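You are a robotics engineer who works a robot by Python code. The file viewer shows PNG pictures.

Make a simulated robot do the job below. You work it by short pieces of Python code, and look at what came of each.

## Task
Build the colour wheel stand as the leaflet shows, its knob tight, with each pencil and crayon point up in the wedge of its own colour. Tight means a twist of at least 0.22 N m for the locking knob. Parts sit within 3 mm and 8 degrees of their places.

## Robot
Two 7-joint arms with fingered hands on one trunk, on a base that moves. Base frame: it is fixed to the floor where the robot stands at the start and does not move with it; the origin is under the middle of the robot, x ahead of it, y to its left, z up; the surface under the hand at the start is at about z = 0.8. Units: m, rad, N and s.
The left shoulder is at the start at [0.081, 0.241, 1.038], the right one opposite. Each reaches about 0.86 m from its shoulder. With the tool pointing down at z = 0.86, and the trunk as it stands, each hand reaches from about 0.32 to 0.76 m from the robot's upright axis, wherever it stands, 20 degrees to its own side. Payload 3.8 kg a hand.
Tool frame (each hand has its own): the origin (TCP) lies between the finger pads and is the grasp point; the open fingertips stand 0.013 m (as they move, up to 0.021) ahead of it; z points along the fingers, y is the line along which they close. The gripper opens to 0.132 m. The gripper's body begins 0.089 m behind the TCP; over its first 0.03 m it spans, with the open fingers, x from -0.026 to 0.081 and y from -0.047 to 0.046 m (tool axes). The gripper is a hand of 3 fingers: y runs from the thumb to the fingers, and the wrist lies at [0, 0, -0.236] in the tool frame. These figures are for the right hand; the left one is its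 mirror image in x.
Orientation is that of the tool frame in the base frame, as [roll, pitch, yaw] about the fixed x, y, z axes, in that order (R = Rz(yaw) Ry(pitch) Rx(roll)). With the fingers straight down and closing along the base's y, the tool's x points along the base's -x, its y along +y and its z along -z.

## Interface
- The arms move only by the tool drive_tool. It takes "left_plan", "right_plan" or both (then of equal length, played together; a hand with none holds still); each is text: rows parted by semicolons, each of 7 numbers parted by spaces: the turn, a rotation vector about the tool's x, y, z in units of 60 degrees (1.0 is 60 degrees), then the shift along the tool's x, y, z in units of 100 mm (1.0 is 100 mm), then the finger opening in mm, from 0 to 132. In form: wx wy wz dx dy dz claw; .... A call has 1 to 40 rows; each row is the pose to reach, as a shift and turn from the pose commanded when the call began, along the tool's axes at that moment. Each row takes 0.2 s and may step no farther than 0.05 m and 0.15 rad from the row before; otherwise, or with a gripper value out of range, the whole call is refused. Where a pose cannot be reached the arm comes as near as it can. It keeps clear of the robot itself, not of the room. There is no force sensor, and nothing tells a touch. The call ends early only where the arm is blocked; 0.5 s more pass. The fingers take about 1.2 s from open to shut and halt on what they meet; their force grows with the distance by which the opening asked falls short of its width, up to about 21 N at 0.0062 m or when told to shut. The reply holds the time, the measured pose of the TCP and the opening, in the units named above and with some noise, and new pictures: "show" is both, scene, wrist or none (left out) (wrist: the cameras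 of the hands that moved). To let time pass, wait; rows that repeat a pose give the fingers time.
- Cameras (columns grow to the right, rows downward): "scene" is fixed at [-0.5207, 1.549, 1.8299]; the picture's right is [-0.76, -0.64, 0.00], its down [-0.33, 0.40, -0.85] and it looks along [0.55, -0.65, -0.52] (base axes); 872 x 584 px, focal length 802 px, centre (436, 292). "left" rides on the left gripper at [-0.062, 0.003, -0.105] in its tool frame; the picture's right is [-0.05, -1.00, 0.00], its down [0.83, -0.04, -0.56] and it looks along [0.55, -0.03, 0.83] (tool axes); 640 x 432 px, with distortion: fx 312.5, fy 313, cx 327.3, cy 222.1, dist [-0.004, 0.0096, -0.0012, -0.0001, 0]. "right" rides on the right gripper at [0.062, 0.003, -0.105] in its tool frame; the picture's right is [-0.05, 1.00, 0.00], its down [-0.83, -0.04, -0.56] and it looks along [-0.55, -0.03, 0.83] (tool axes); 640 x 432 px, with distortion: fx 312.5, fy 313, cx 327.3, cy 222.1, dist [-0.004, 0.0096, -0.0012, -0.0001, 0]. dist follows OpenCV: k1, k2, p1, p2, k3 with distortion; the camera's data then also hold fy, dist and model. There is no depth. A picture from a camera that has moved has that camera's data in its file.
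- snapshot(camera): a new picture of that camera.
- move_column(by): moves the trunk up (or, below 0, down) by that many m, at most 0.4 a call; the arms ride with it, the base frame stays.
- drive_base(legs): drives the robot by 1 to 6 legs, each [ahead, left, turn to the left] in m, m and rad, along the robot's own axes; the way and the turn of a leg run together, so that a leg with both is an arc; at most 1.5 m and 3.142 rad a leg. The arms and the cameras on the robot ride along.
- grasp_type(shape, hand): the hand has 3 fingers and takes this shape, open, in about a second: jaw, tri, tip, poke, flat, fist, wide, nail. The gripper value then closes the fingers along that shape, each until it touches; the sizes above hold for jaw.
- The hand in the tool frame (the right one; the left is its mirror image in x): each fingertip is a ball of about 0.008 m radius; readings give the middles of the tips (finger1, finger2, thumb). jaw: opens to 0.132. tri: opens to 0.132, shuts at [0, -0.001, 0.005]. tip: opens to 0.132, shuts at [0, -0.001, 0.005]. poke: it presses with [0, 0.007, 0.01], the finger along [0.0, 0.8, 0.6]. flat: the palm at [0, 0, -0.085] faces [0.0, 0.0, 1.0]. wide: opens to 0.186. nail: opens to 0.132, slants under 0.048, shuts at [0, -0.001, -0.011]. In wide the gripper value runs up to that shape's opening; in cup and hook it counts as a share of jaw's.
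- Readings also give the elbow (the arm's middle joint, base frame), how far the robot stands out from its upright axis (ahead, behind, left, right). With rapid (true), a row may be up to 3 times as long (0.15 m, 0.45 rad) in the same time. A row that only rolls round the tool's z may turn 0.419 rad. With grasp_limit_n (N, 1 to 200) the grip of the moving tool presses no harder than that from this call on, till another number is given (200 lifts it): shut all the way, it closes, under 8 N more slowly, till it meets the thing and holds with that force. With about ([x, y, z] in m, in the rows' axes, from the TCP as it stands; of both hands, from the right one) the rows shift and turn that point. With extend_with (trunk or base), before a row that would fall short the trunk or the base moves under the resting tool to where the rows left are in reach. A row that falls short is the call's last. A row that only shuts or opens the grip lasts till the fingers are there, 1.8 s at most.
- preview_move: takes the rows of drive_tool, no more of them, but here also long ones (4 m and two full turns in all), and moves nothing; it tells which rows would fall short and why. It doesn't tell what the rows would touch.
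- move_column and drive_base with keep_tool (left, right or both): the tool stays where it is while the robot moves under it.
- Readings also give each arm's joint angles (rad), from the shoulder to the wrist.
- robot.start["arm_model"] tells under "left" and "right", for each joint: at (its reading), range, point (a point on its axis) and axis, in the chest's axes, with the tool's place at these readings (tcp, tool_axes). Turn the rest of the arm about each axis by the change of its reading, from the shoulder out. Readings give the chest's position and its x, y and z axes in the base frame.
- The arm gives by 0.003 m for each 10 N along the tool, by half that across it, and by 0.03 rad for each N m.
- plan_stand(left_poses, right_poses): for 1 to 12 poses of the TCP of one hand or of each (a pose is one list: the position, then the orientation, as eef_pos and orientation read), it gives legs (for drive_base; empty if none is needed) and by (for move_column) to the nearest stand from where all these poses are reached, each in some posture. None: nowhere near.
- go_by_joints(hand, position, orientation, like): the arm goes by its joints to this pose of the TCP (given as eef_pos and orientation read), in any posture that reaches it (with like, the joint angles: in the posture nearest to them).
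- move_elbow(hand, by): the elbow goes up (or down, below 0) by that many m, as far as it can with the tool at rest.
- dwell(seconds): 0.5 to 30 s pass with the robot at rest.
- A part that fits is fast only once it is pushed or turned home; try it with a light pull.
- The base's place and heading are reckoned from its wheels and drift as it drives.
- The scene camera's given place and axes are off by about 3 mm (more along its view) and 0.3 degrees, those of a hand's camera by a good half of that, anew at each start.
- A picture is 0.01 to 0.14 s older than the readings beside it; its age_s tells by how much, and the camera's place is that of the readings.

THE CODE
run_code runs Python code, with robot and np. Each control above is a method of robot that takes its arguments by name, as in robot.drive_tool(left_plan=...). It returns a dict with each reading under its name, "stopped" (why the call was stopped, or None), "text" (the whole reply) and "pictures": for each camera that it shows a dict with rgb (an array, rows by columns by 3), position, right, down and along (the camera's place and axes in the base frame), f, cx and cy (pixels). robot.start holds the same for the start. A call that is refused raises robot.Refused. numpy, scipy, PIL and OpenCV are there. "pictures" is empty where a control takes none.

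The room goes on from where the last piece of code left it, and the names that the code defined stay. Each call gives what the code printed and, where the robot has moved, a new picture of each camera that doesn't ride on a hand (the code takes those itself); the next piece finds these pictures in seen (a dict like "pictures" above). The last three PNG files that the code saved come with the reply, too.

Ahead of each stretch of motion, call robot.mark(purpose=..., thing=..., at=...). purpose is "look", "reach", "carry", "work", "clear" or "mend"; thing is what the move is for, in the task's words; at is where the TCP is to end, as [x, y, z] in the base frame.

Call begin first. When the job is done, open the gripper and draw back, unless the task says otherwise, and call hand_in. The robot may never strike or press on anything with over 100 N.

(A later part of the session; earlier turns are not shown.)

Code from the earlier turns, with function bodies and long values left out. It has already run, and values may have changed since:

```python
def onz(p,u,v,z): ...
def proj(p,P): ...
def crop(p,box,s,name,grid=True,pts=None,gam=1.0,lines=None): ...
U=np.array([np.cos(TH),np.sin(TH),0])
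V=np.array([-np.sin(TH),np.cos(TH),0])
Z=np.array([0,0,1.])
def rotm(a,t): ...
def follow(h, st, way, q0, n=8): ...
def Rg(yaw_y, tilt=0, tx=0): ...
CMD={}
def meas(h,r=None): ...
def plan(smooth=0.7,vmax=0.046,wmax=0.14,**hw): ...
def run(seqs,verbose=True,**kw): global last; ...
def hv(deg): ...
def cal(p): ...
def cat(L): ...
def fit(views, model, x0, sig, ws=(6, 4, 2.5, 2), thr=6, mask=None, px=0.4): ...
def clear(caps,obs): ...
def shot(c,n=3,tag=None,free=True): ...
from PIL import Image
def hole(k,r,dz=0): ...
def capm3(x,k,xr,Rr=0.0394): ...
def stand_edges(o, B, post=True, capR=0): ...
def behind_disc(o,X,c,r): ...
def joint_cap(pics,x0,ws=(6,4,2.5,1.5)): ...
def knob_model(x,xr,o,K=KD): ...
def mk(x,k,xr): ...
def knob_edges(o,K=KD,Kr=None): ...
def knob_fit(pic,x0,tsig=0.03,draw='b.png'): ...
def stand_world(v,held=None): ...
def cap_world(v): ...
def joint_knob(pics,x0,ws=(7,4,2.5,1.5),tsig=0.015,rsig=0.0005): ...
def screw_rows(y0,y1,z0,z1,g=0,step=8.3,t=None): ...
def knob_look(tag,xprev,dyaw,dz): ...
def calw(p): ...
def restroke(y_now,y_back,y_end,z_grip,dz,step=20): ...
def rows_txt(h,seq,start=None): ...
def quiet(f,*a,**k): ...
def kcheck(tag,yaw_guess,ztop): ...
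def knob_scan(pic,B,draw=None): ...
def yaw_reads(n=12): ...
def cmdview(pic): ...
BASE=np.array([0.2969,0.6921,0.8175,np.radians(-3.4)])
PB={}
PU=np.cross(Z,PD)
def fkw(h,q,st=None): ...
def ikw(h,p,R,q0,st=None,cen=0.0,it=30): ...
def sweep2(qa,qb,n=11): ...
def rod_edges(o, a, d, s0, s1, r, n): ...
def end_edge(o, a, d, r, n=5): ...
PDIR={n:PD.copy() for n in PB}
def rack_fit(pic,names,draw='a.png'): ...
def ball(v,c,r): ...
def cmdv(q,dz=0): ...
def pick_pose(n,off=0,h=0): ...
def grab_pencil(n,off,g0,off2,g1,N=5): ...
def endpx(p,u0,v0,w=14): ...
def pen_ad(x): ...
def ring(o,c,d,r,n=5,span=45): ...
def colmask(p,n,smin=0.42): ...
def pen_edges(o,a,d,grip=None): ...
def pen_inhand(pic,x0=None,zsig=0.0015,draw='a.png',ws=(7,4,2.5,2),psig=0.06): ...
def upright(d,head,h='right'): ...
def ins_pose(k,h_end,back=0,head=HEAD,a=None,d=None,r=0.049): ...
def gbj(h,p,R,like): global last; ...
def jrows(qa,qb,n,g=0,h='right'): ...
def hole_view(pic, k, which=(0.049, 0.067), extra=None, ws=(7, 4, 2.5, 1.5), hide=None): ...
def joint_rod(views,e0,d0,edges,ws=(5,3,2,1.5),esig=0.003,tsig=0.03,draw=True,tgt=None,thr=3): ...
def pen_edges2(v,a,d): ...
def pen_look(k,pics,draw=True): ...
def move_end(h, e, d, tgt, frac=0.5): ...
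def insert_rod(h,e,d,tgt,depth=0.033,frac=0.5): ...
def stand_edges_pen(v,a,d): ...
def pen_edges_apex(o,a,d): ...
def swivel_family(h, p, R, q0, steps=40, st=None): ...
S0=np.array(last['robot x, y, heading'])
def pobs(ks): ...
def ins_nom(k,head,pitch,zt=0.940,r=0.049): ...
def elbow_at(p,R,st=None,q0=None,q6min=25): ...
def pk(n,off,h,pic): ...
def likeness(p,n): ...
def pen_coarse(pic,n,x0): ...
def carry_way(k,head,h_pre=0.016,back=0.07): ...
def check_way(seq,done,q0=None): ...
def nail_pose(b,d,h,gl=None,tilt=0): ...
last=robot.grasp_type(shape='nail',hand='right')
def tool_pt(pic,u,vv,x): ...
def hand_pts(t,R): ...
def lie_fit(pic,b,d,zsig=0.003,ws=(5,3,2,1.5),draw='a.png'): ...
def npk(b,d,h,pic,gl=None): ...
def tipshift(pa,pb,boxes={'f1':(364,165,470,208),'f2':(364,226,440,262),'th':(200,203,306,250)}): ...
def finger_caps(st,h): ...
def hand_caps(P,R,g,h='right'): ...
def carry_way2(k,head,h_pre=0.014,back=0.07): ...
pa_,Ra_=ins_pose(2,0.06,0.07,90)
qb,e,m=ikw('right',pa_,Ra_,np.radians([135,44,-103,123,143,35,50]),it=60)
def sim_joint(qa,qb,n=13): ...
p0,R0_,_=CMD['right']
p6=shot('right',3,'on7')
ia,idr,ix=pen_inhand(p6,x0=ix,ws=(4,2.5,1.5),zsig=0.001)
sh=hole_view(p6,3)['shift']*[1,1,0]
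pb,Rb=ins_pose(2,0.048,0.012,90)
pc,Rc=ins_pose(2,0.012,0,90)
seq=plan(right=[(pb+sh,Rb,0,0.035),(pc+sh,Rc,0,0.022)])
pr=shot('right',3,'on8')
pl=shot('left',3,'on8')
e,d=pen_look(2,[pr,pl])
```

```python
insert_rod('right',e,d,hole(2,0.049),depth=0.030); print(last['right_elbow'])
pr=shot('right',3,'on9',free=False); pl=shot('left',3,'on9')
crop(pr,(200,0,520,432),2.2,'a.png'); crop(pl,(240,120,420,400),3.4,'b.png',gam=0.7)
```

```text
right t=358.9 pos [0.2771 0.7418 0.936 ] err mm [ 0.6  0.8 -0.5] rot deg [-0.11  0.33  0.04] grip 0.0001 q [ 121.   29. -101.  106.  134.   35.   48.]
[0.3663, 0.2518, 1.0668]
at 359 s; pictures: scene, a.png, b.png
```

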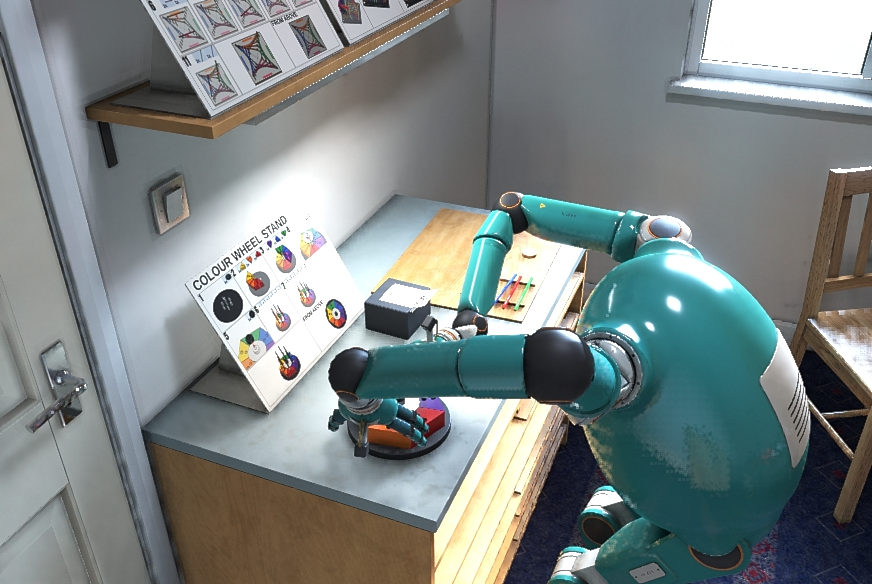

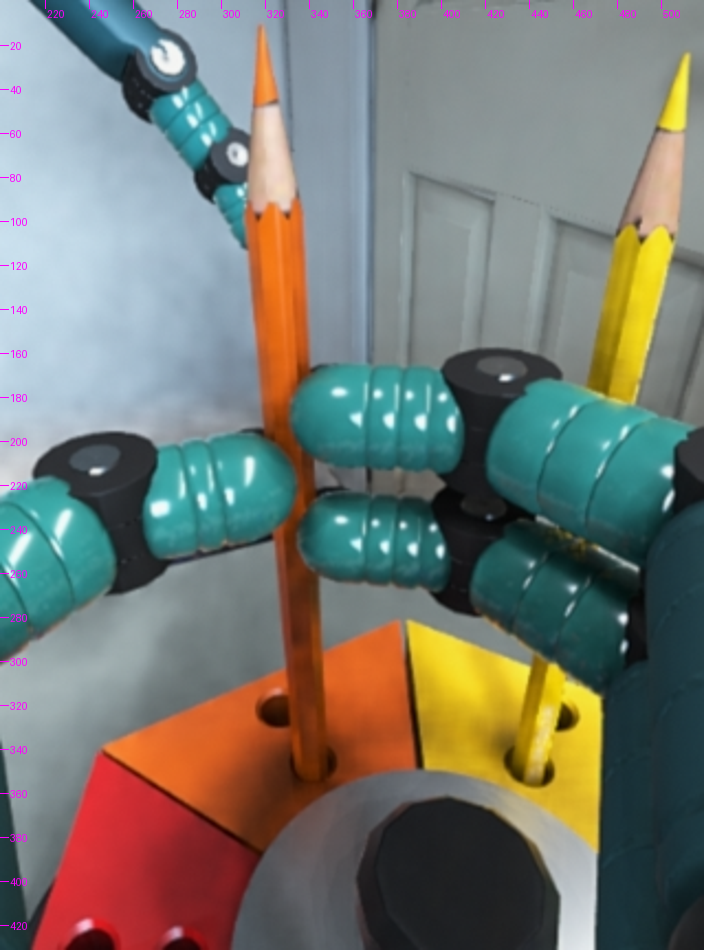

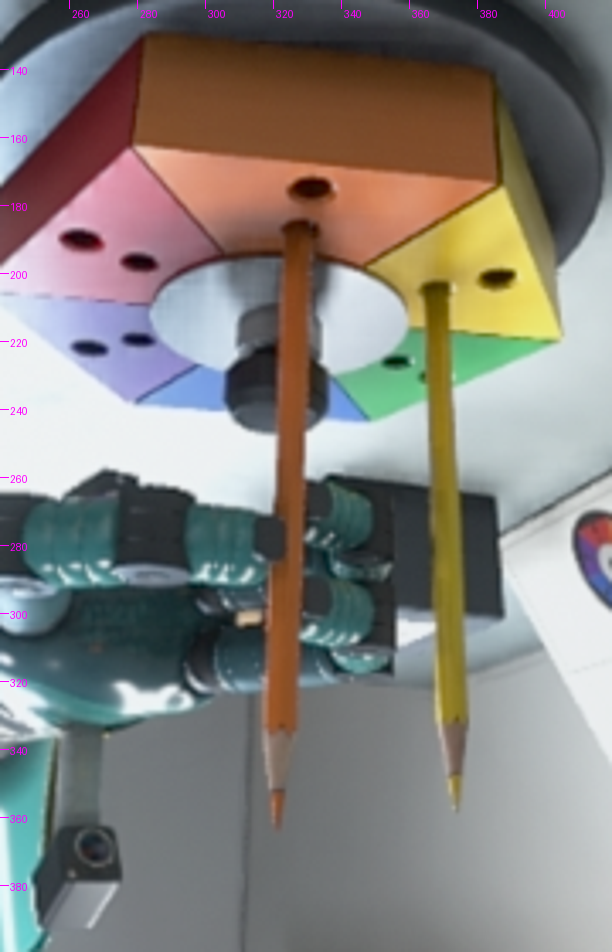

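```python
GLN=0.108
def rack_nail(n,tx,h=0,off=0,zc=-0.009):
    d=PDIR[n]; R=Rg(np.degrees(np.arctan2(d[1],d[0]))-90,0,tx); c=PB[n]+d*GLN
    return c-R@[0,0.0002+off,zc+h],R
def sim_j(qa,qb,done,g=14,held=False,n=13):
    pa=fkw('right',qa)[0]; pb=fkw('right',qb)[0]; dl=(pb-pa)/np.linalg.norm(pb-pa)
    knob=[(BASE[:3]+[0,0,0.055],BASE[:3]+[0,0,0.058],0.02)]
    for s in np.linspace(0,1,n):
        t,R,Pj=fkw('right',qa+(qb-qa)*s); w=t-pa; caps=hand_caps(t,R,g)
        if held: e=t+R@ia; caps=caps+[(e,e+R@idr*0.175,0.004)]
        pts=np.array([np.r_[a+(b-a)*f,r] for a,b,r in caps for f in (0,.25,.5,.75,1)]); low=pts[:,2]-pts[:,3]
        uu=pts[:,:3]@U; vv=pts[:,:3]@V; box=(uu+pts[:,3]>0.58)&(vv+pts[:,3]>0.18)&(vv-pts[:,3]<0.32)
        st_=np.linalg.norm(pts[:,:2]-BASE[:2],axis=1)-pts[:,3]<0.09
        print('%.2f'%s,t.round(3),'off %.2f'%np.linalg.norm(w-dl*(w@dl)),'low %.3f'%low.min(),'box %.3f'%(low[box].min() if box.any() else 9),'stand %.3f'%(low[st_].min() if st_.any() else 9),'pens %.0f'%(clear(caps,pobs(done)+knob)[0]*1e3),'el',Pj[3].round(2))
print([ (np.r_[c,0]@U,np.r_[c,0]@V) for c in [(0.475,0.47),(0.51,0.355),(0.61,0.385),(0.58,0.495)]])
p0,R0_,_=CMD['right']; pr_=p0-hv(90)*0.07+Z*0.035
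qa=follow('right',S0,[(pr_,R0_)],np.array(last['right_joint angles']))[-1][0]
pH,RH=rack_nail('green',15,0.035)
qb,e,m=ikw('right',pH,RH,np.radians([114,91,-84,107,104,-80,-148]),it=60); print(np.degrees(qa).round(0),np.degrees(qb).round(0),e,m)
sim_j(qa,qb,[1,2])
```

```text
[(np.float64(0.5932775705803882), np.float64(0.30748451057936643)), (np.float64(0.5924960880440407), np.float64(0.18727889804382222)), (np.float64(0.6968934142166541), np.float64(0.18618423462112757)), (np.float64(0.7009618263801266), np.float64(0.3001291687887689))]
[ 123.   42. -101.  121.  137.   36.   45.] [ 118.  113.  -92.  139.   87.  -66. -135.] 2.9205687358029278e-16 0.0906347338167226
0.00 [0.277 0.671 0.972] off 0.00 low 0.935 box 9.000 stand 0.947 pens 62 el [0.38 0.18 1.1 ]
0.08 [0.283 0.647 0.967] off 0.00 low 0.940 box 9.000 stand 0.945 pens 75 el [0.37 0.15 1.1 ]
0.17 [0.291 0.619 0.959] off 0.00 low 0.921 box 9.000 stand 0.938 pens 89 el [0.37 0.12 1.11]
0.25 [0.299 0.588 0.948] off 0.01 low 0.903 box 9.000 stand 9.000 pens 107 el [0.36 0.08 1.11]
0.33 [0.309 0.554 0.934] off 0.01 low 0.888 box 9.000 stand 9.000 pens 134 el [0.35 0.05 1.12]
0.42 [0.32  0.516 0.918] off 0.02 low 0.878 box 9.000 stand 9.000 pens 164 el [0.34 0.02 1.12]
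0.50 [0.332 0.474 0.901] off 0.03 low 0.872 box 9.000 stand 9.000 pens 197 el [ 0.32 -0.01  1.12]
0.58 [0.345 0.428 0.884] off 0.04 low 0.865 box 9.000 stand 9.000 pens 234 el [ 0.3  -0.03  1.13]
0.67 [0.357 0.378 0.869] off 0.04 low 0.861 box 9.000 stand 9.000 pens 279 el [ 0.27 -0.06  1.13]
0.75 [0.369 0.323 0.857] off 0.04 low 0.853 box 9.000 stand 9.000 pens 333 el [ 0.25 -0.08  1.13]
0.83 [0.377 0.265 0.848] off 0.03 low 0.844 box 9.000 stand 9.000 pens 393 el [ 0.22 -0.1   1.14]
0.92 [0.382 0.203 0.845] off 0.02 low 0.842 box 9.000 stand 9.000 pens 458 el [ 0.19 -0.11  1.14]
1.00 [0.38  0.14  0.846] off 0.00 low 0.846 box 9.000 stand 9.000 pens 520 el [ 0.16 -0.12  1.14]
at 359 s; pictures: none, as the robot has not moved
```

```python
robot.mark(purpose='clear',thing='orange pencil',at=[float(x) for x in pr_])
run({'right':[(p0,R0_,13)]+[(p0-hv(90)*b+Z*z,R0_,13) for b,z in ((0.008,0),(0.025,0.006),(0.05,0.022),(0.07,0.035))]})
pl=shot('left',2,'on10'); crop(pl,(240,120,420,400),3.4,'b.png',gam=0.7)
pH,RH=rack_nail('green',12,0.045)
qb,e,m=ikw('right',pH,RH,np.radians([114,91,-84,107,104,-80,-148]),it=60); print(np.degrees(qb).round(0),e,m)
robot.mark(purpose='reach',thing='green pencil',at=[float(x) for x in rack_nail('green',12)[0]])
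gbj('right',pH,RH,qb); print(np.array(last['right_fingertips']))
p1=shot('right',4,'g1'); Image.fromarray(p1['rgb']).resize((1280,864)).save('a.png')
```

```text
right t=361.2 pos [0.2755 0.6715 0.9716] err mm [-1.   0.5  0.1] rot deg [-0.19  0.26 -0.01] grip 0.0119 q [ 124.   42. -102.  121.  136.   37.   47.]
[ 120.  112.  -91.  137.   92.  -70. -136.] 1.3691551101177474e-16 0.12986286775808153
right t=365.6 pos [0.3788 0.1391 0.8567] err mm [-0.8 -0.2  0.2] rot deg [-0.07 -0.16  0.1 ] grip 0.012 q [ 113.  112.  -85.  136.   92.  -69. -137.]
[[ 0.0116  0.0141 -0.0113]
 [-0.0116  0.0149 -0.0113]
 [ 0.0001 -0.015  -0.0113]]
at 366 s; pictures: scene, b.png, a.png
```

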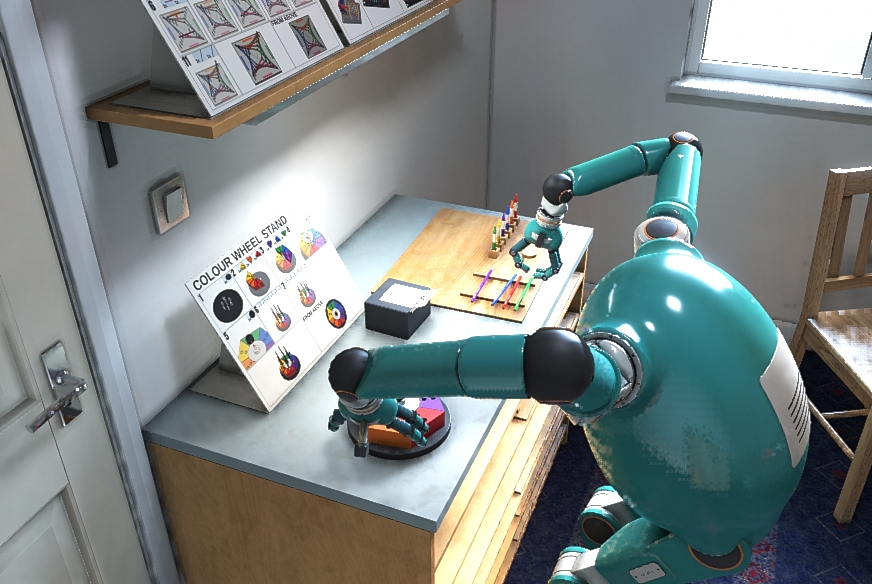

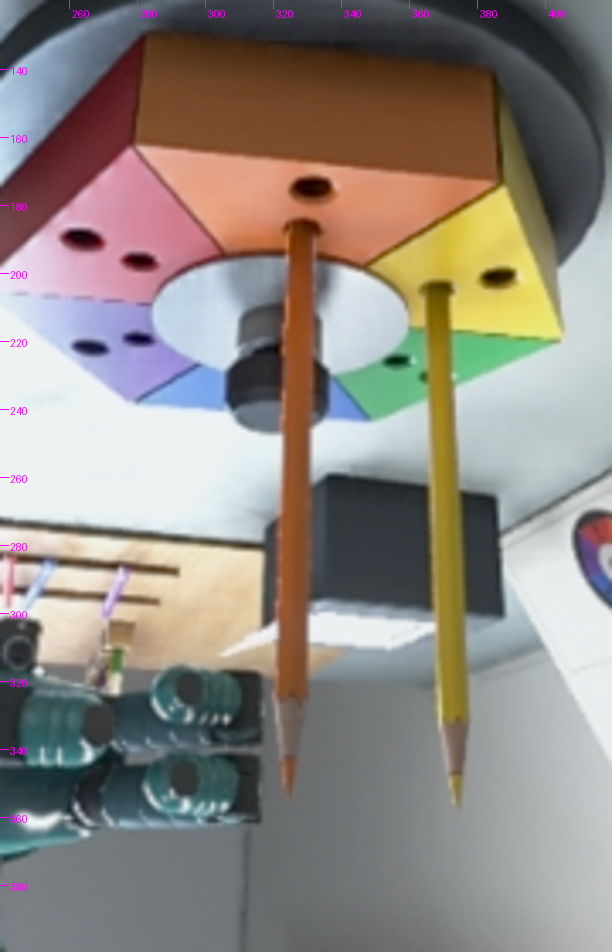

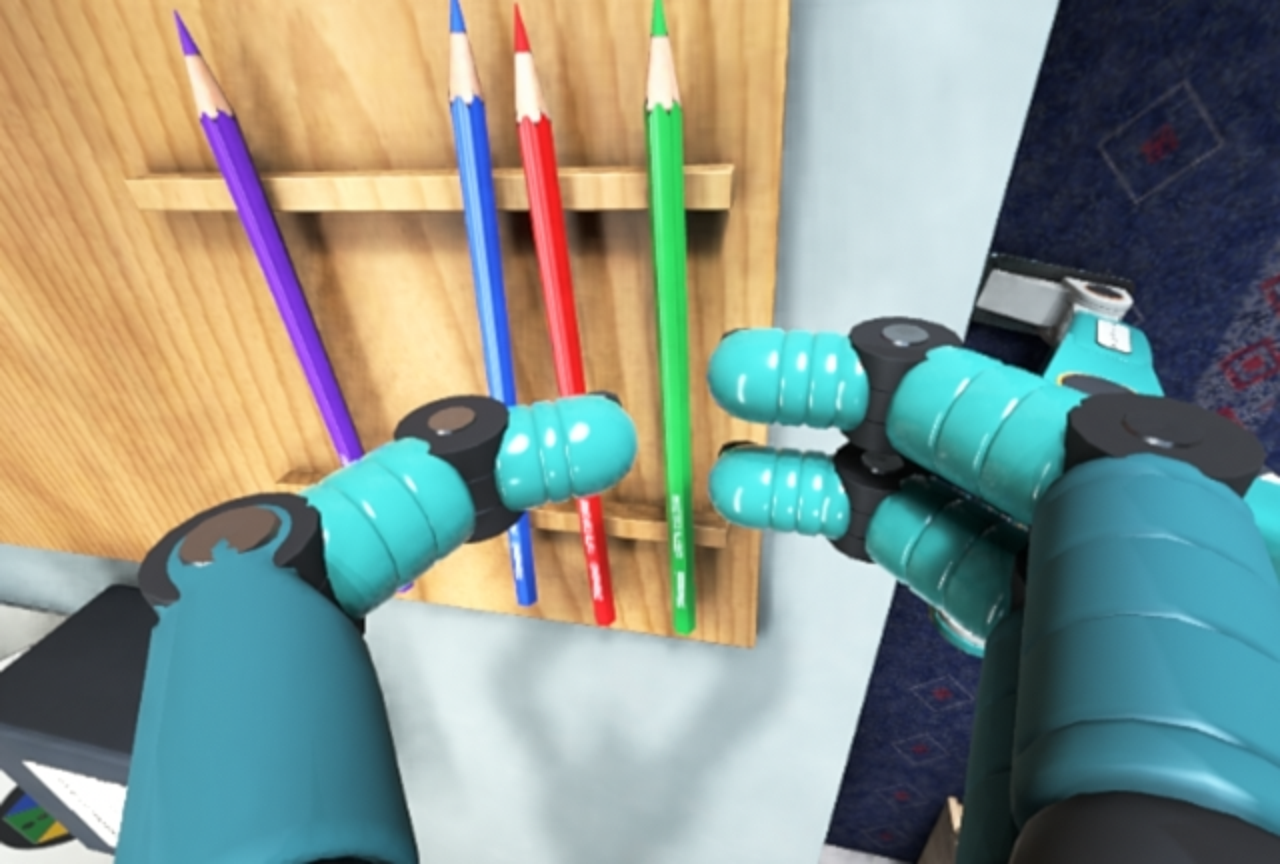

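```python
def from_px(pic,ab,bb,z=0.8212):
    v=cal(pic); a=onz(v,*ab,z); b=onz(v,*bb,z); return a,(b-a)/np.linalg.norm(b-a)
for n,(ab,bb) in {'blue':((263.5,301),(229.5,17)),'red':((303,311.5),(262,26)),'green':((342,315.5),(330,19))}.items():
    a,d=from_px(p1,ab,bb); PB[n],PDIR[n]=lie_fit(p1,a,d,ws=(3,2,1.5))
    print(n,[round(float((PB[n]+PDIR[n]*s)@PU),4) for s in (0.06,0.08,0.096,0.108,0.12)])
```

```text
[  7.04 -14.5  -13.51] yaw 0.01 blunt [0.4037 0.2768 0.8077] 60 0.3
blue [0.4688, 0.467, 0.4656, 0.4645, 0.4635]
[ 10.44 -28.43 -25.51] yaw 0.11 blunt [0.3717 0.2864 0.7957] 59 0.45
red [0.4476, 0.4477, 0.4478, 0.4478, 0.4479]
[  5.04 -32.54 -25.69] yaw -0.01 blunt [0.3399 0.2776 0.7955] 81 0.55
green [0.4145, 0.4146, 0.4146, 0.4146, 0.4147]
at 366 s; pictures: a.png
```

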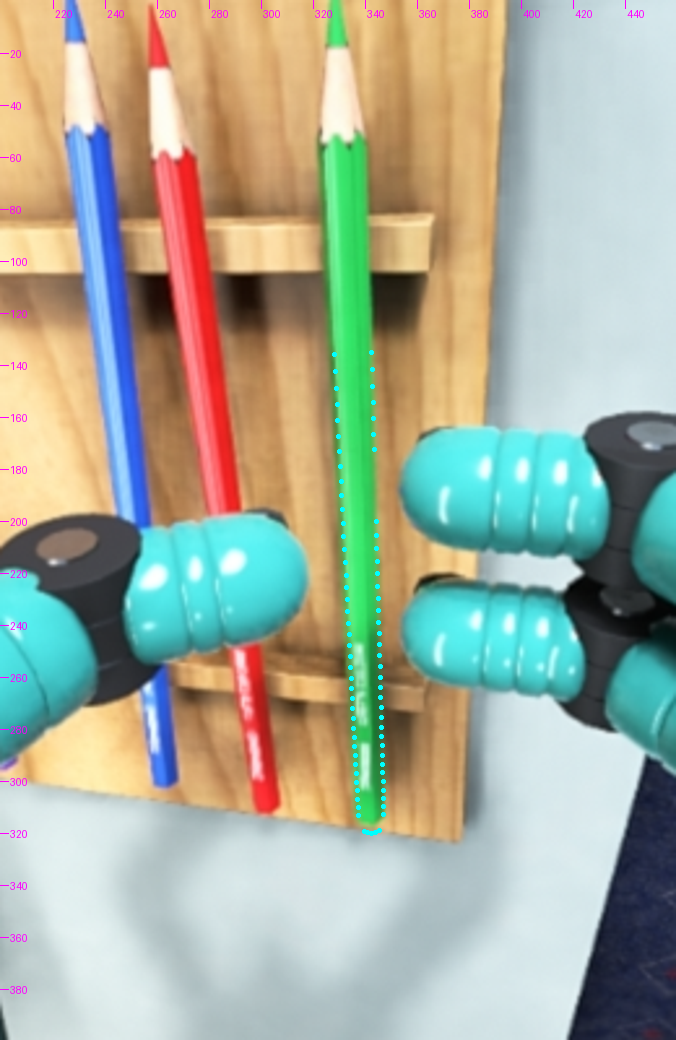

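```python
def lie_fit(pic,b,d,L=0.1669,fixz=False,ws=(3,2,1.5),draw='a.png'):
    v=cal(pic); o=v['position']; n=np.cross(Z,d)
    def ad(x): dd=rotm(Z,x[3])@d; return b+d*0.1+n*x[0]+d*x[1]+Z*x[2]*(not fixz)-dd*0.1,dd
    def m(x,k,xr):
        a,dd=ad(x); return cat(rod_edges(o,a,dd,0.004,0.145,0.0039,40)+[end_edge(o,a,dd,0.0036),ring(o,a+dd*(L+x[2]*fixz),dd,0.0016,5,35)])
    x,inf=fit([v],m,np.zeros(4),[.003,.003,.003,.04],ws=ws,thr=3); a,dd=ad(x)
    print((x[:3]*1e3).round(2),'yaw',np.degrees(x[3]).round(2),'blunt',a.round(4),'L %.4f'%(L+x[2]*fixz),inf['n'],inf['rms'])
    if draw: crop(pic,(200,0,460,400),2.6,draw,pts=proj(v,m(x,0,0)[0])[inf['M'][0][2]])
    return a,dd,L+x[2]*fixz
PL={}
for n,(ab,bb) in {'blue':((263.5,300.5),(229.5,18)),'red':((303,310.5),(262,27)),'green':((342,314.5),(330,20))}.items():
    a,d=from_px(p1,ab,bb); L=np.linalg.norm(onz(cal(p1),*bb,0.8212)-a); print(n,'L0',L)
    PB[n],PDIR[n],PL[n]=lie_fit(p1,a,d,L,True)
    print(n,[round(float((PB[n]+PDIR[n]*s)@PU),4) for s in (0.06,0.08,0.096,0.108,0.12)])
```

```text
blue L0 0.16716191287078205
[ 0.01  1.94 -1.22] yaw -0.28 blunt [0.4017 0.2587 0.8212] L 0.1659 63 0.69
blue [0.4605, 0.4586, 0.4571, 0.456, 0.4549]
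red L0 0.1677500898887744
[ 0.56  2.04 -1.55] yaw 0.01 blunt [0.3734 0.2534 0.8212] L 0.1662 64 0.63
red [0.4378, 0.4379, 0.438, 0.4381, 0.4381]
green L0 0.1673805204285017
[ 0.25  2.42 -1.69] yaw 0.06 blunt [0.3477 0.2421 0.8212] L 0.1657 84 0.66
green [0.4098, 0.4098, 0.4099, 0.41, 0.41]
at 366 s; pictures: a.png
```

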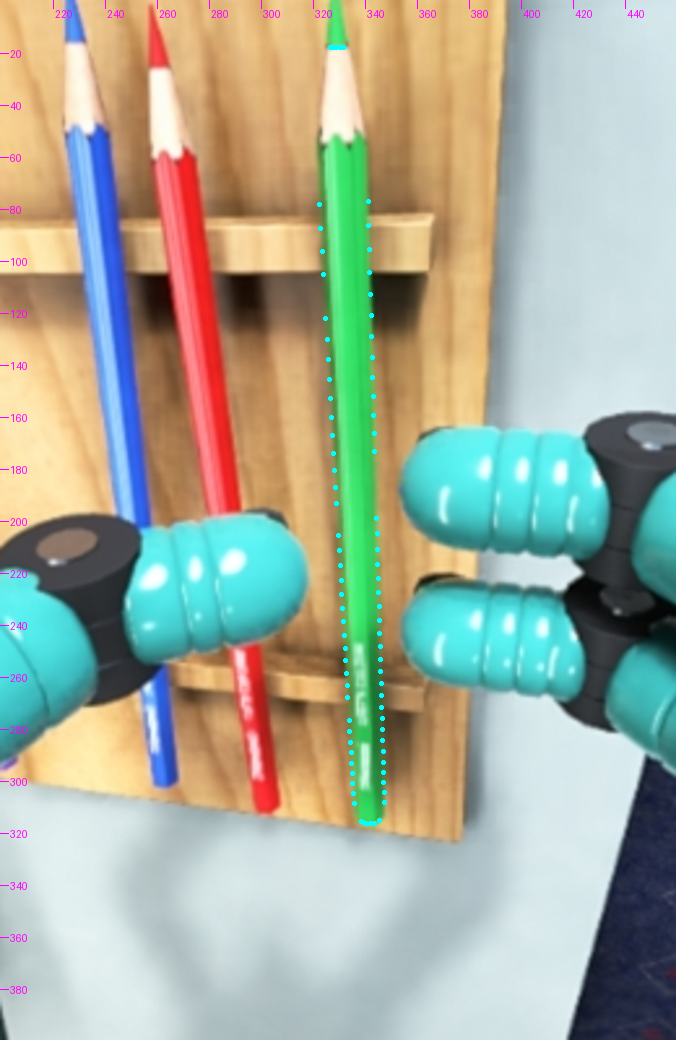

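```python
for n in ('green','red','blue'): PB[n][2]=0.8207
def rk(n,tx,h,pic,off=0,zc=-0.009):
    p,R=rack_nail(n,tx,h,off,zc); P,_=meas('right',pic['st']); return p+(pic['raw'][4]-P),R
print((p1['raw'][4]-meas('right',p1['st'])[0])*1e3)
run({'right':[(*rk('green',12,h,p1,0.0005),13) for h in (0.028,0.014,0.006,0.002,0)]},grasp_limit_n=5)
p2=shot('right',3,'g2'); print(np.array(last['right_fingertips']),tipshift(p1,p2,{'f1':(356,165,462,208),'f2':(356,226,432,262),'th':(210,203,316,250)}))
GL=0.108
pen_inhand(p2,x0=[0.0007,-0.009,0,0,0.108],ws=(3,2,1.5),psig=0.002,zsig=0.001);
```

```text
[ 0.6915 -0.0011 -0.502 ]
right t=366.9 pos [0.3878 0.1416 0.8114] err mm [-0.3 -0.1 -0.1] rot deg [-0.07 -0.16 -0.25] grip 0.012 q [ 107.  108.  -88.  135.   84.  -63. -134.]
[[ 0.0116  0.0141 -0.0113]
 [-0.0116  0.0149 -0.0113]
 [ 0.0001 -0.015  -0.0113]] {'f1': (-0.08, 0.28), 'f2': (-0.11, 0.37), 'th': (0.3, 0.32)}
pencil in hand: y 0.48 z -8.42 yaw -0.10 pitch -0.77 len 109.2 end [-109.2    0.7   -9.9] 78 0.55
at 367 s; pictures: scene, a.png
```

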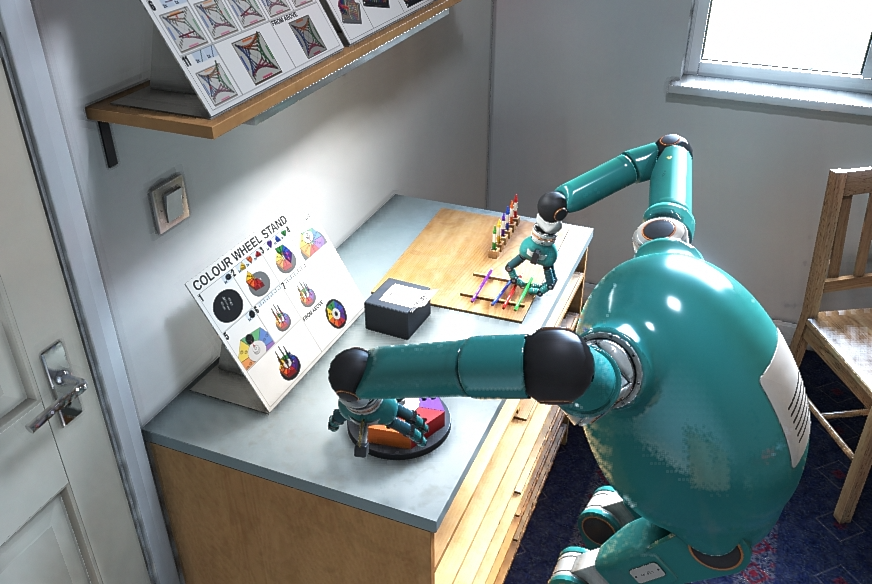

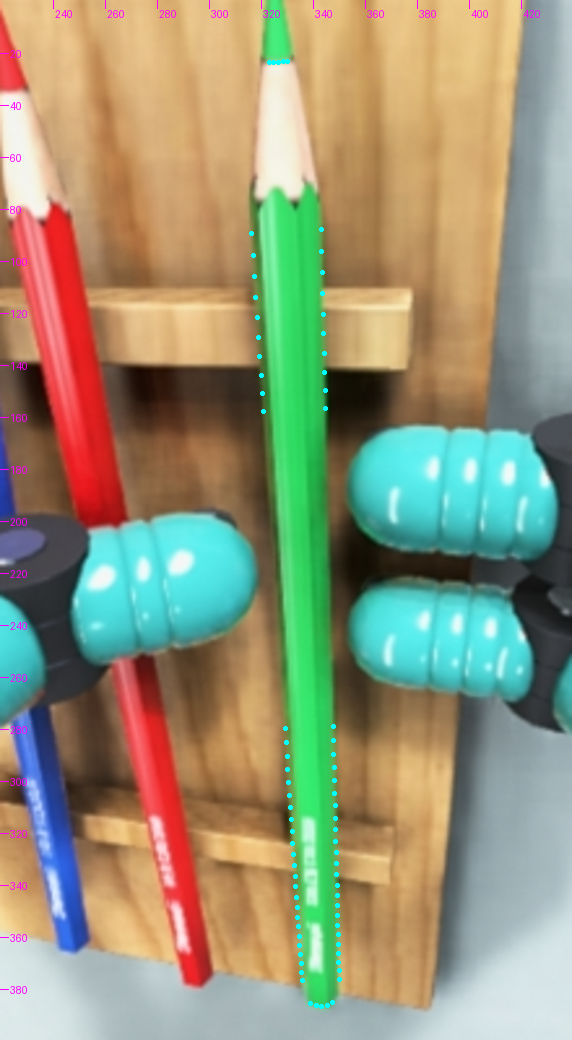

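```python
def shut_lift(name,n):
    p0,R0_,_=CMD['right']
    robot.mark(purpose='carry',thing=name,at=[float(x) for x in p0+Z*0.04])
    run({'right':[(p0,R0_,0),(p0,R0_,0)]+[(p0+Z*z,R0_,0) for z in (0.004,0.012,0.025,0.04)]},grasp_limit_n=5)
    print(np.array(last['right_fingertips']))
    p=shot('right',3,n); x0=pen_coarse(p,n,[0,-0.008,0,0,GLN+0.001])
    return pen_inhand(p,x0=x0,ws=(4,2.5,1.5),zsig=0.0006)
ia,idr,ix=shut_lift('green pencil','green')
```

```text
right t=369.2 pos [0.3873 0.1424 0.8507] err mm [-0.8  0.7 -0.8] rot deg [-0.07 -0.16 -0.14] grip 0.0038 q [ 111.  110.  -83.  135.   91.  -69. -136.]
[[ 0.0116  0.0084 -0.0116]
 [-0.0118  0.0094 -0.011 ]
 [ 0.0001 -0.0102 -0.0126]]
coarse [1.2883 0.0005 1.4    0.5   ]
pencil in hand: y 0.10 z -7.11 yaw 0.85 pitch -0.03 len 109.0 end [-109.    -1.5   -7.2] 78 0.21
at 369 s; pictures: scene, a.png
```

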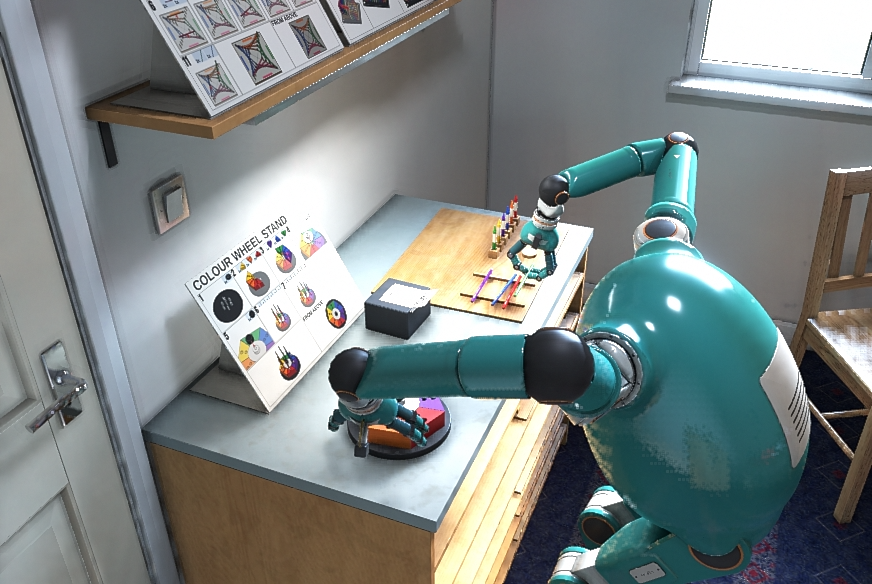

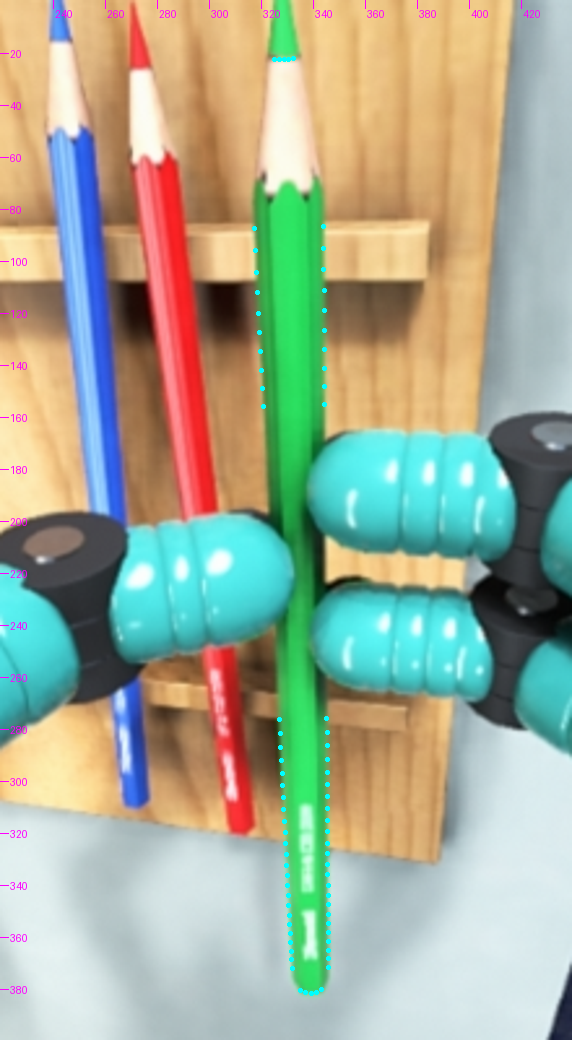

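```python
SH=np.array([0.0010,-0.0012,0])
def pre_ins(k,head,h_end,back,elz=1.13,q0=(130,45,-100,118,125,35,60),r=0.049,a=None,d=None):
    p,R=ins_pose(k,h_end,back,head,a,d,r); p=p+SH
    fam=swivel_family('right',p,R,np.radians(q0),steps=20); q,e=min(fam,key=lambda o:abs(o[1][2]-elz)); return p,R,q
qa=np.array(last['right_joint angles'])
pa_,Ra_,qb=pre_ins(0,95,0.03,0.012,1.14); print(np.degrees(qb).round(0))
sim_j(qa,qb,[1,2],g=4,held=True,n=17)
for o in follow('right',S0,[ins_pose(0,-0.03,0,95)],qb): print(np.degrees(o[0]).round(0),o[3].round(3))
p,R=ins_pose(0,-0.03,0,95); print(clear(hand_caps(p,R,14),pobs([1,2])))
```

```text
[ 132.   43. -109.  105.  103.   31.   87.]
0.00 [0.389 0.141 0.848] off 0.00 low 0.850 box 9.000 stand 9.000 pens 428 el [ 0.18 -0.12  1.14]
0.06 [0.403 0.183 0.847] off 0.02 low 0.839 box 9.000 stand 9.000 pens 389 el [ 0.2  -0.11  1.13]
0.12 [0.414 0.226 0.848] off 0.04 low 0.830 box 9.000 stand 9.000 pens 360 el [ 0.22 -0.1   1.13]
0.19 [0.423 0.268 0.851] off 0.05 low 0.825 box 9.000 stand 9.000 pens 342 el [ 0.24 -0.08  1.13]
0.25 [0.429 0.309 0.857] off 0.06 low 0.824 box 9.000 stand 9.000 pens 331 el [ 0.26 -0.07  1.13]
0.31 [0.432 0.35  0.864] off 0.07 low 0.829 box 0.927 stand 9.000 pens 320 el [ 0.28 -0.05  1.13]
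0.38 [0.433 0.389 0.873] off 0.07 low 0.839 box 0.909 stand 9.000 pens 288 el [ 0.29 -0.04  1.12]
0.44 [0.432 0.427 0.883] off 0.08 low 0.855 box 0.913 stand 9.000 pens 256 el [ 0.31 -0.02  1.12]
0.50 [0.429 0.463 0.894] off 0.08 low 0.872 box 0.914 stand 9.000 pens 225 el [0.32 0.   1.12]
0.56 [0.425 0.497 0.906] off 0.07 low 0.877 box 0.913 stand 9.000 pens 184 el [0.33 0.02 1.13]
0.62 [0.418 0.53  0.918] off 0.07 low 0.883 box 9.000 stand 9.000 pens 153 el [0.34 0.04 1.13]
0.69 [0.41  0.56  0.931] off 0.06 low 0.893 box 9.000 stand 9.000 pens 134 el [0.35 0.07 1.13]
0.75 [0.4   0.589 0.944] off 0.05 low 0.882 box 9.000 stand 9.000 pens 128 el [0.36 0.09 1.13]
0.81 [0.389 0.616 0.956] off 0.04 low 0.874 box 9.000 stand 1.003 pens 106 el [0.36 0.11 1.13]
0.88 [0.376 0.64  0.969] off 0.03 low 0.870 box 9.000 stand 0.944 pens 90 el [0.37 0.14 1.13]
0.94 [0.362 0.663 0.981] off 0.01 low 0.872 box 9.000 stand 0.914 pens 74 el [0.37 0.16 1.14]
1.00 [0.347 0.683 0.993] off 0.00 low 0.880 box 9.000 stand 0.880 pens 30 el [0.37 0.19 1.14]
[104.  39. -83. 100.  89.  11.  79.] [0.373 0.168 0.995]
(np.float64(0.03648164354771086), 6, 0)
at 369 s; pictures: none, as the robot has not moved
```

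```python
pa_,Ra_,qb=pre_ins(0,95,0.035,0.010,1.165); print(np.degrees(qb).round(0))
robot.mark(purpose='carry',thing='green pencil',at=[float(x) for x in ins_pose(0,-0.03,0,95)[0]])
gbj('right',pa_,Ra_,qb)
pc,Rc=ins_pose(0,0.011,0,95); run({'right':[(pa_+(pc+SH-pa_)*s,Rc,0) for s in (0.45,0.85,1)]}); print(last['right_elbow'])
pr=shot('right',3,'g4'); pl=shot('left',3,'g4')
e,d=pen_look(0,[pr,pl])
crop(pr,(160,0,520,432),2.2,'b.png')
```

```text
[ 138.   40. -116.  105.  105.   36.   90.]
Traceback (most recent call last):
  File "code220", line 4, in <module>
    gbj('right',pa_,Ra_,qb)
    ~~~^^^^^^^^^^^^^^^^^^^^
  File "code153", line 3, in gbj
    r=robot.go_by_joints(hand=h,position=[float(a) for a in p],orientation=[float(a) for a in rpy(R)],like=[float(a) for a in like]); last=r
Refused: it found no way there; nothing moved
at 369 s; pictures: scene
```

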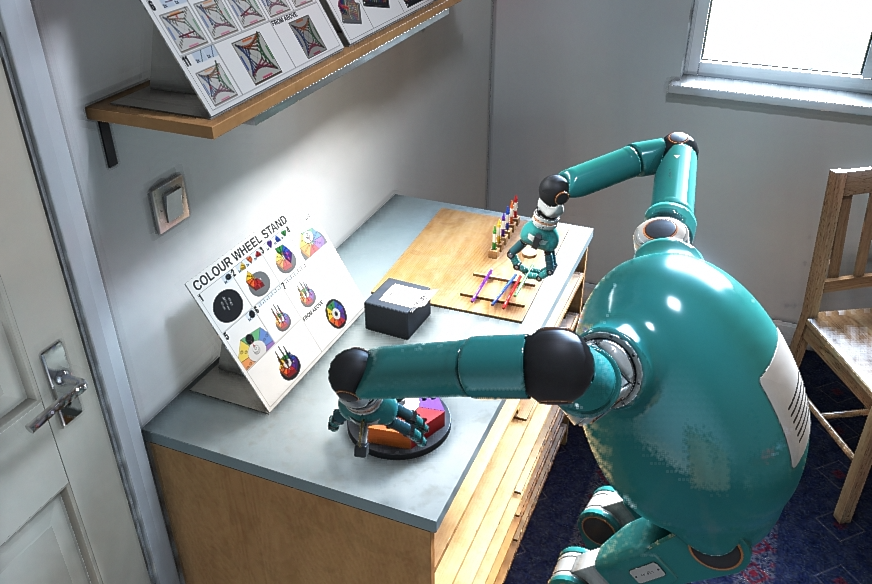

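```python
def try_gbj(opts,k,head):
    for h_end,back,elz in opts:
        p,R,q=pre_ins(k,head,h_end,back,elz)
        try:
            gbj('right',p,R,q); print('ok',h_end,back,elz); return p,R
        except robot.Refused as ex: print('refused',h_end,back,elz,ex)
    return None
res=try_gbj([(0.045,0.03,1.14),(0.06,0.06,1.15)],0,95)
```

```text
refused 0.045 0.03 1.14 it found no way there; nothing moved
refused 0.06 0.06 1.15 it found no way there; nothing moved
at 369 s; pictures: scene
```

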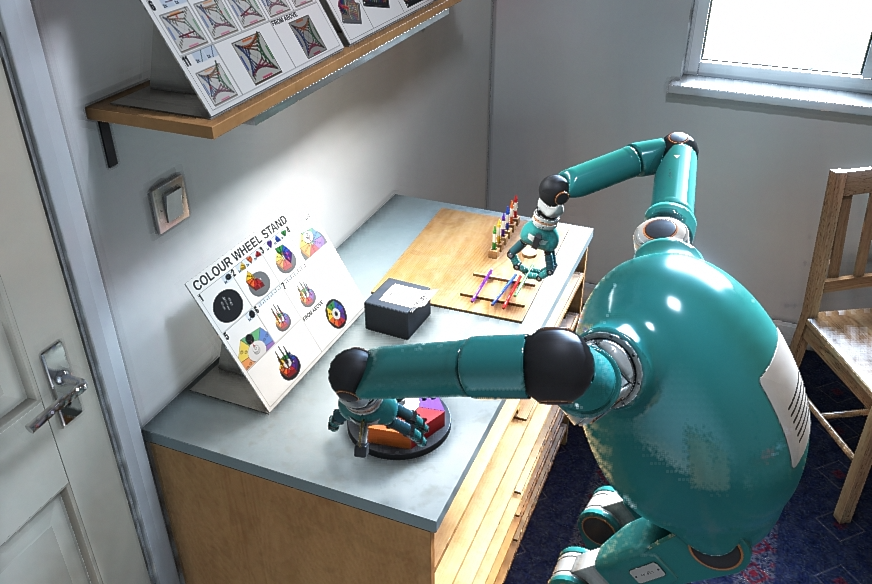

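```python
def lead_out(qb,s=0.2,dz=0.065,n=6):
    qa=np.array(last['right_joint angles']); rows=jrows(qa,qa+(qb-qa)*s,n,0)
    rows=[(p+Z*dz*np.sin(np.pi/2*(i+1)/n),R,g) for i,(p,R,g) in enumerate(rows)]
    return rows
rows=lead_out(qb,0.2,0.065,7); print([r[0].round(3) for r in rows])
run({'right':rows})
res=try_gbj([(0.035,0.010,1.165),(0.045,0.03,1.14),(0.06,0.06,1.15)],0,95)
```

```text
[array([0.395, 0.162, 0.864]), array([0.401, 0.182, 0.877]), array([0.407, 0.202, 0.889]), array([0.412, 0.222, 0.9  ]), array([0.416, 0.242, 0.909]), array([0.42 , 0.262, 0.915]), array([0.423, 0.282, 0.918])]
right t=371.1 pos [0.422  0.2817 0.9177] err mm [-1.1 -0.1 -0.5] rot deg [0.13 0.12 0.04] grip 0.0038 q [118.  98. -80. 127. 104. -57. -94.]
refused 0.035 0.01 1.165 it found no way there; nothing moved
refused 0.045 0.03 1.14 it found no way there; nothing moved
refused 0.06 0.06 1.15 it found no way there; nothing moved
at 371 s; pictures: scene
```

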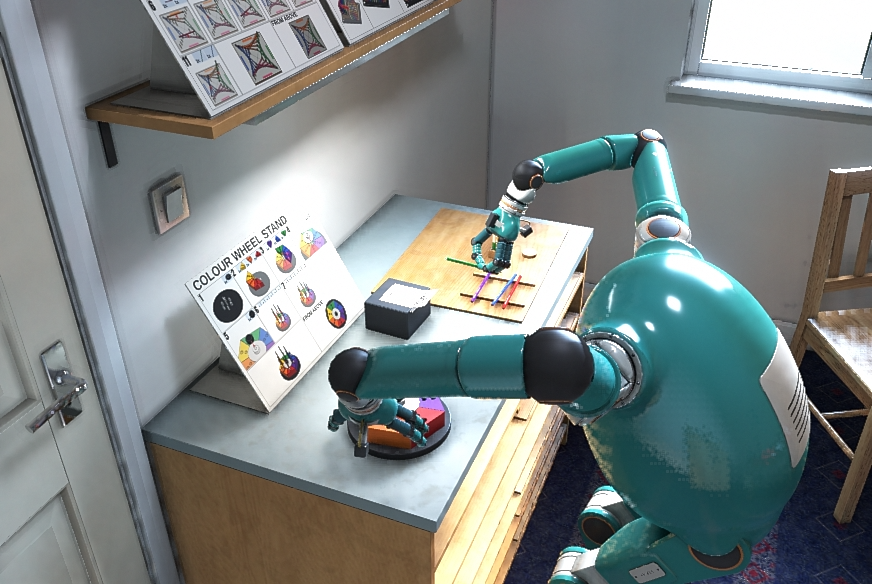

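```python
res=None
for head in (88,102,80):
    res=try_gbj([(0.05,0.04,1.12),(0.07,0.09,1.18)],0,head)
    if res: break
print(head,res and res[0])
```

```text
right t=376.9 pos [0.3447 0.6556 1.0131] err mm [-0.9  0.5  0.1] rot deg [-0.06  0.06  0.26] grip 0.0012 q [123.  50. -96. 116. 130.  24.  54.]
ok 0.05 0.04 1.12
88 [0.3456 0.6551 1.013 ]
at 377 s; pictures: scene
```

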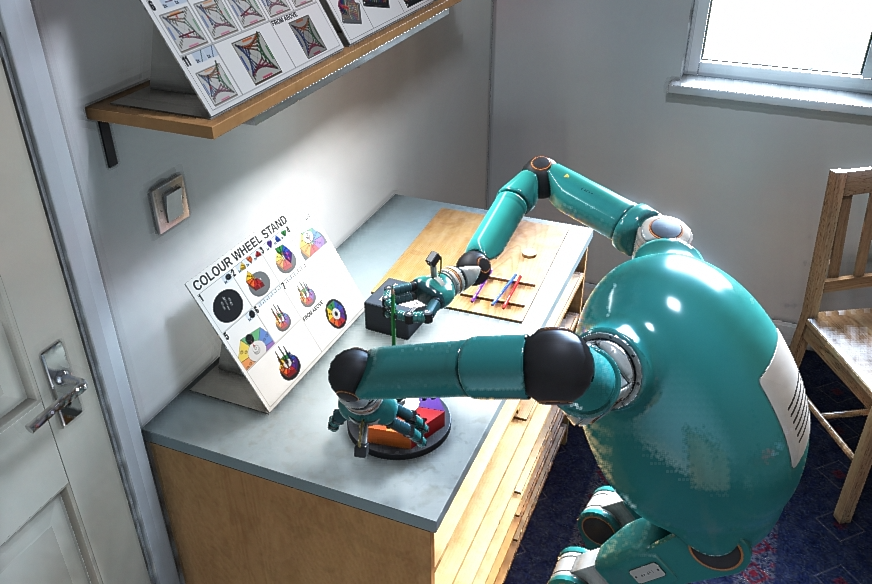

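```python
p6=shot('right',3,'g5'); print(np.array(last['right_fingertips']),last['right_elbow'])
x0=pen_coarse(p6,'green',ix)
ia,idr,ix=pen_inhand(p6,x0=x0,ws=(4,2.5,1.5),zsig=0.001)
```

```text
[[ 0.0121  0.0077 -0.0108]
 [-0.0113  0.0091 -0.0106]
 [-0.0005 -0.0086 -0.0121]] [0.3701, 0.1401, 1.1109]
coarse [ 0.9139  0.0005  0.6    11.    ]
pencil in hand: y -0.03 z -2.49 yaw 0.64 pitch 9.10 len 109.1 end [-107.7   -1.3   14.8] 76 0.69
at 377 s; pictures: a.png
```

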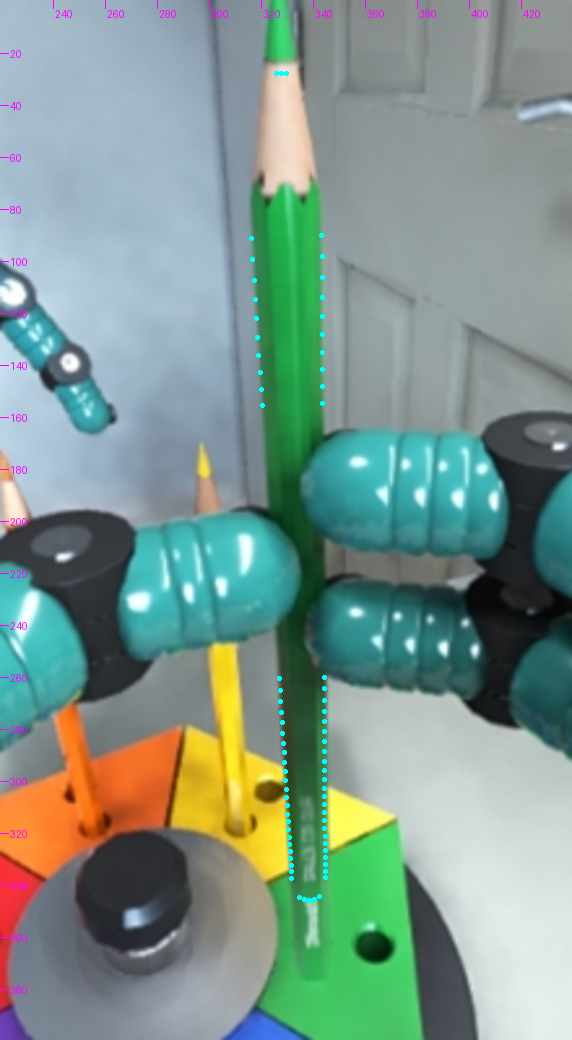

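```python
ia,idr,ix=pen_inhand(p6,x0=[0,-0.0058,0.01,0.012,0.109],ws=(3,2,1.5),zsig=0.001)
for k in (1,2): vv=hole_view(p6,k); print(k,(vv['shift']*1e3).round(1),vv['hfit'])
```

```text
pencil in hand: y 0.05 z -5.49 yaw 0.48 pitch 0.64 len 109.4 end [-109.4   -0.9   -4.3] 78 0.25
1 [ 1.8 -1.  -1.5] (32, 0.62)
2 [ 0.  -0.8 -1.2] (30, 0.87)
at 377 s; pictures: a.png
```

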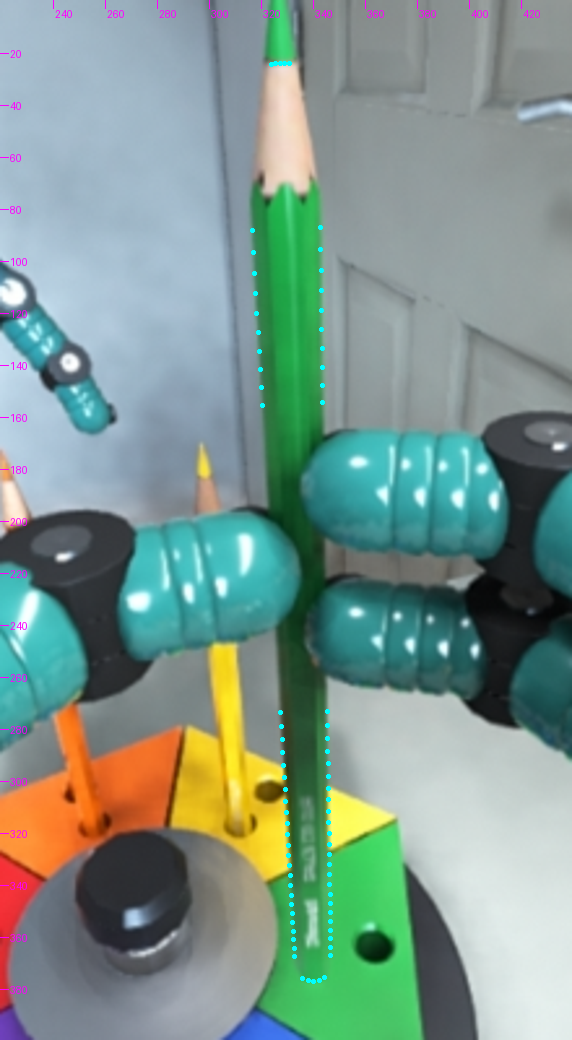

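```python
pc,Rc=ins_pose(0,0.011,0,88); run(plan(right=[(pc+SH+[0,-0.008,0.012],Rc,0,0.035),(pc+SH,Rc,0,0.022)],smooth=0.4)); print(last['right_elbow'])
pr=shot('right',3,'g6'); pl=shot('left',3,'g6')
e,d=pen_look(0,[pr,pl])
```

```text
right t=378.2 pos [0.3481 0.6936 0.9737] err mm [ 1.1  0.1 -0.6] rot deg [-0.08  0.2  -0.26] grip 0.0012 q [120.  42. -96. 108. 129.  25.  53.]
[0.3766, 0.179, 1.0801]
predicted [-0.16  0.27 12.52] [0.11 0.02]
end-hole mm [-0.17  0.39 12.42] lean deg [0.13 0.5 ] 148 0.41 | shifts [array([ 1. , -1.4, -1.9]), array([-0.3, -0.1, -0.1])] [(25, 0.59), (27, 0.45)]
at 378 s; pictures: scene, t.png, a.png
```

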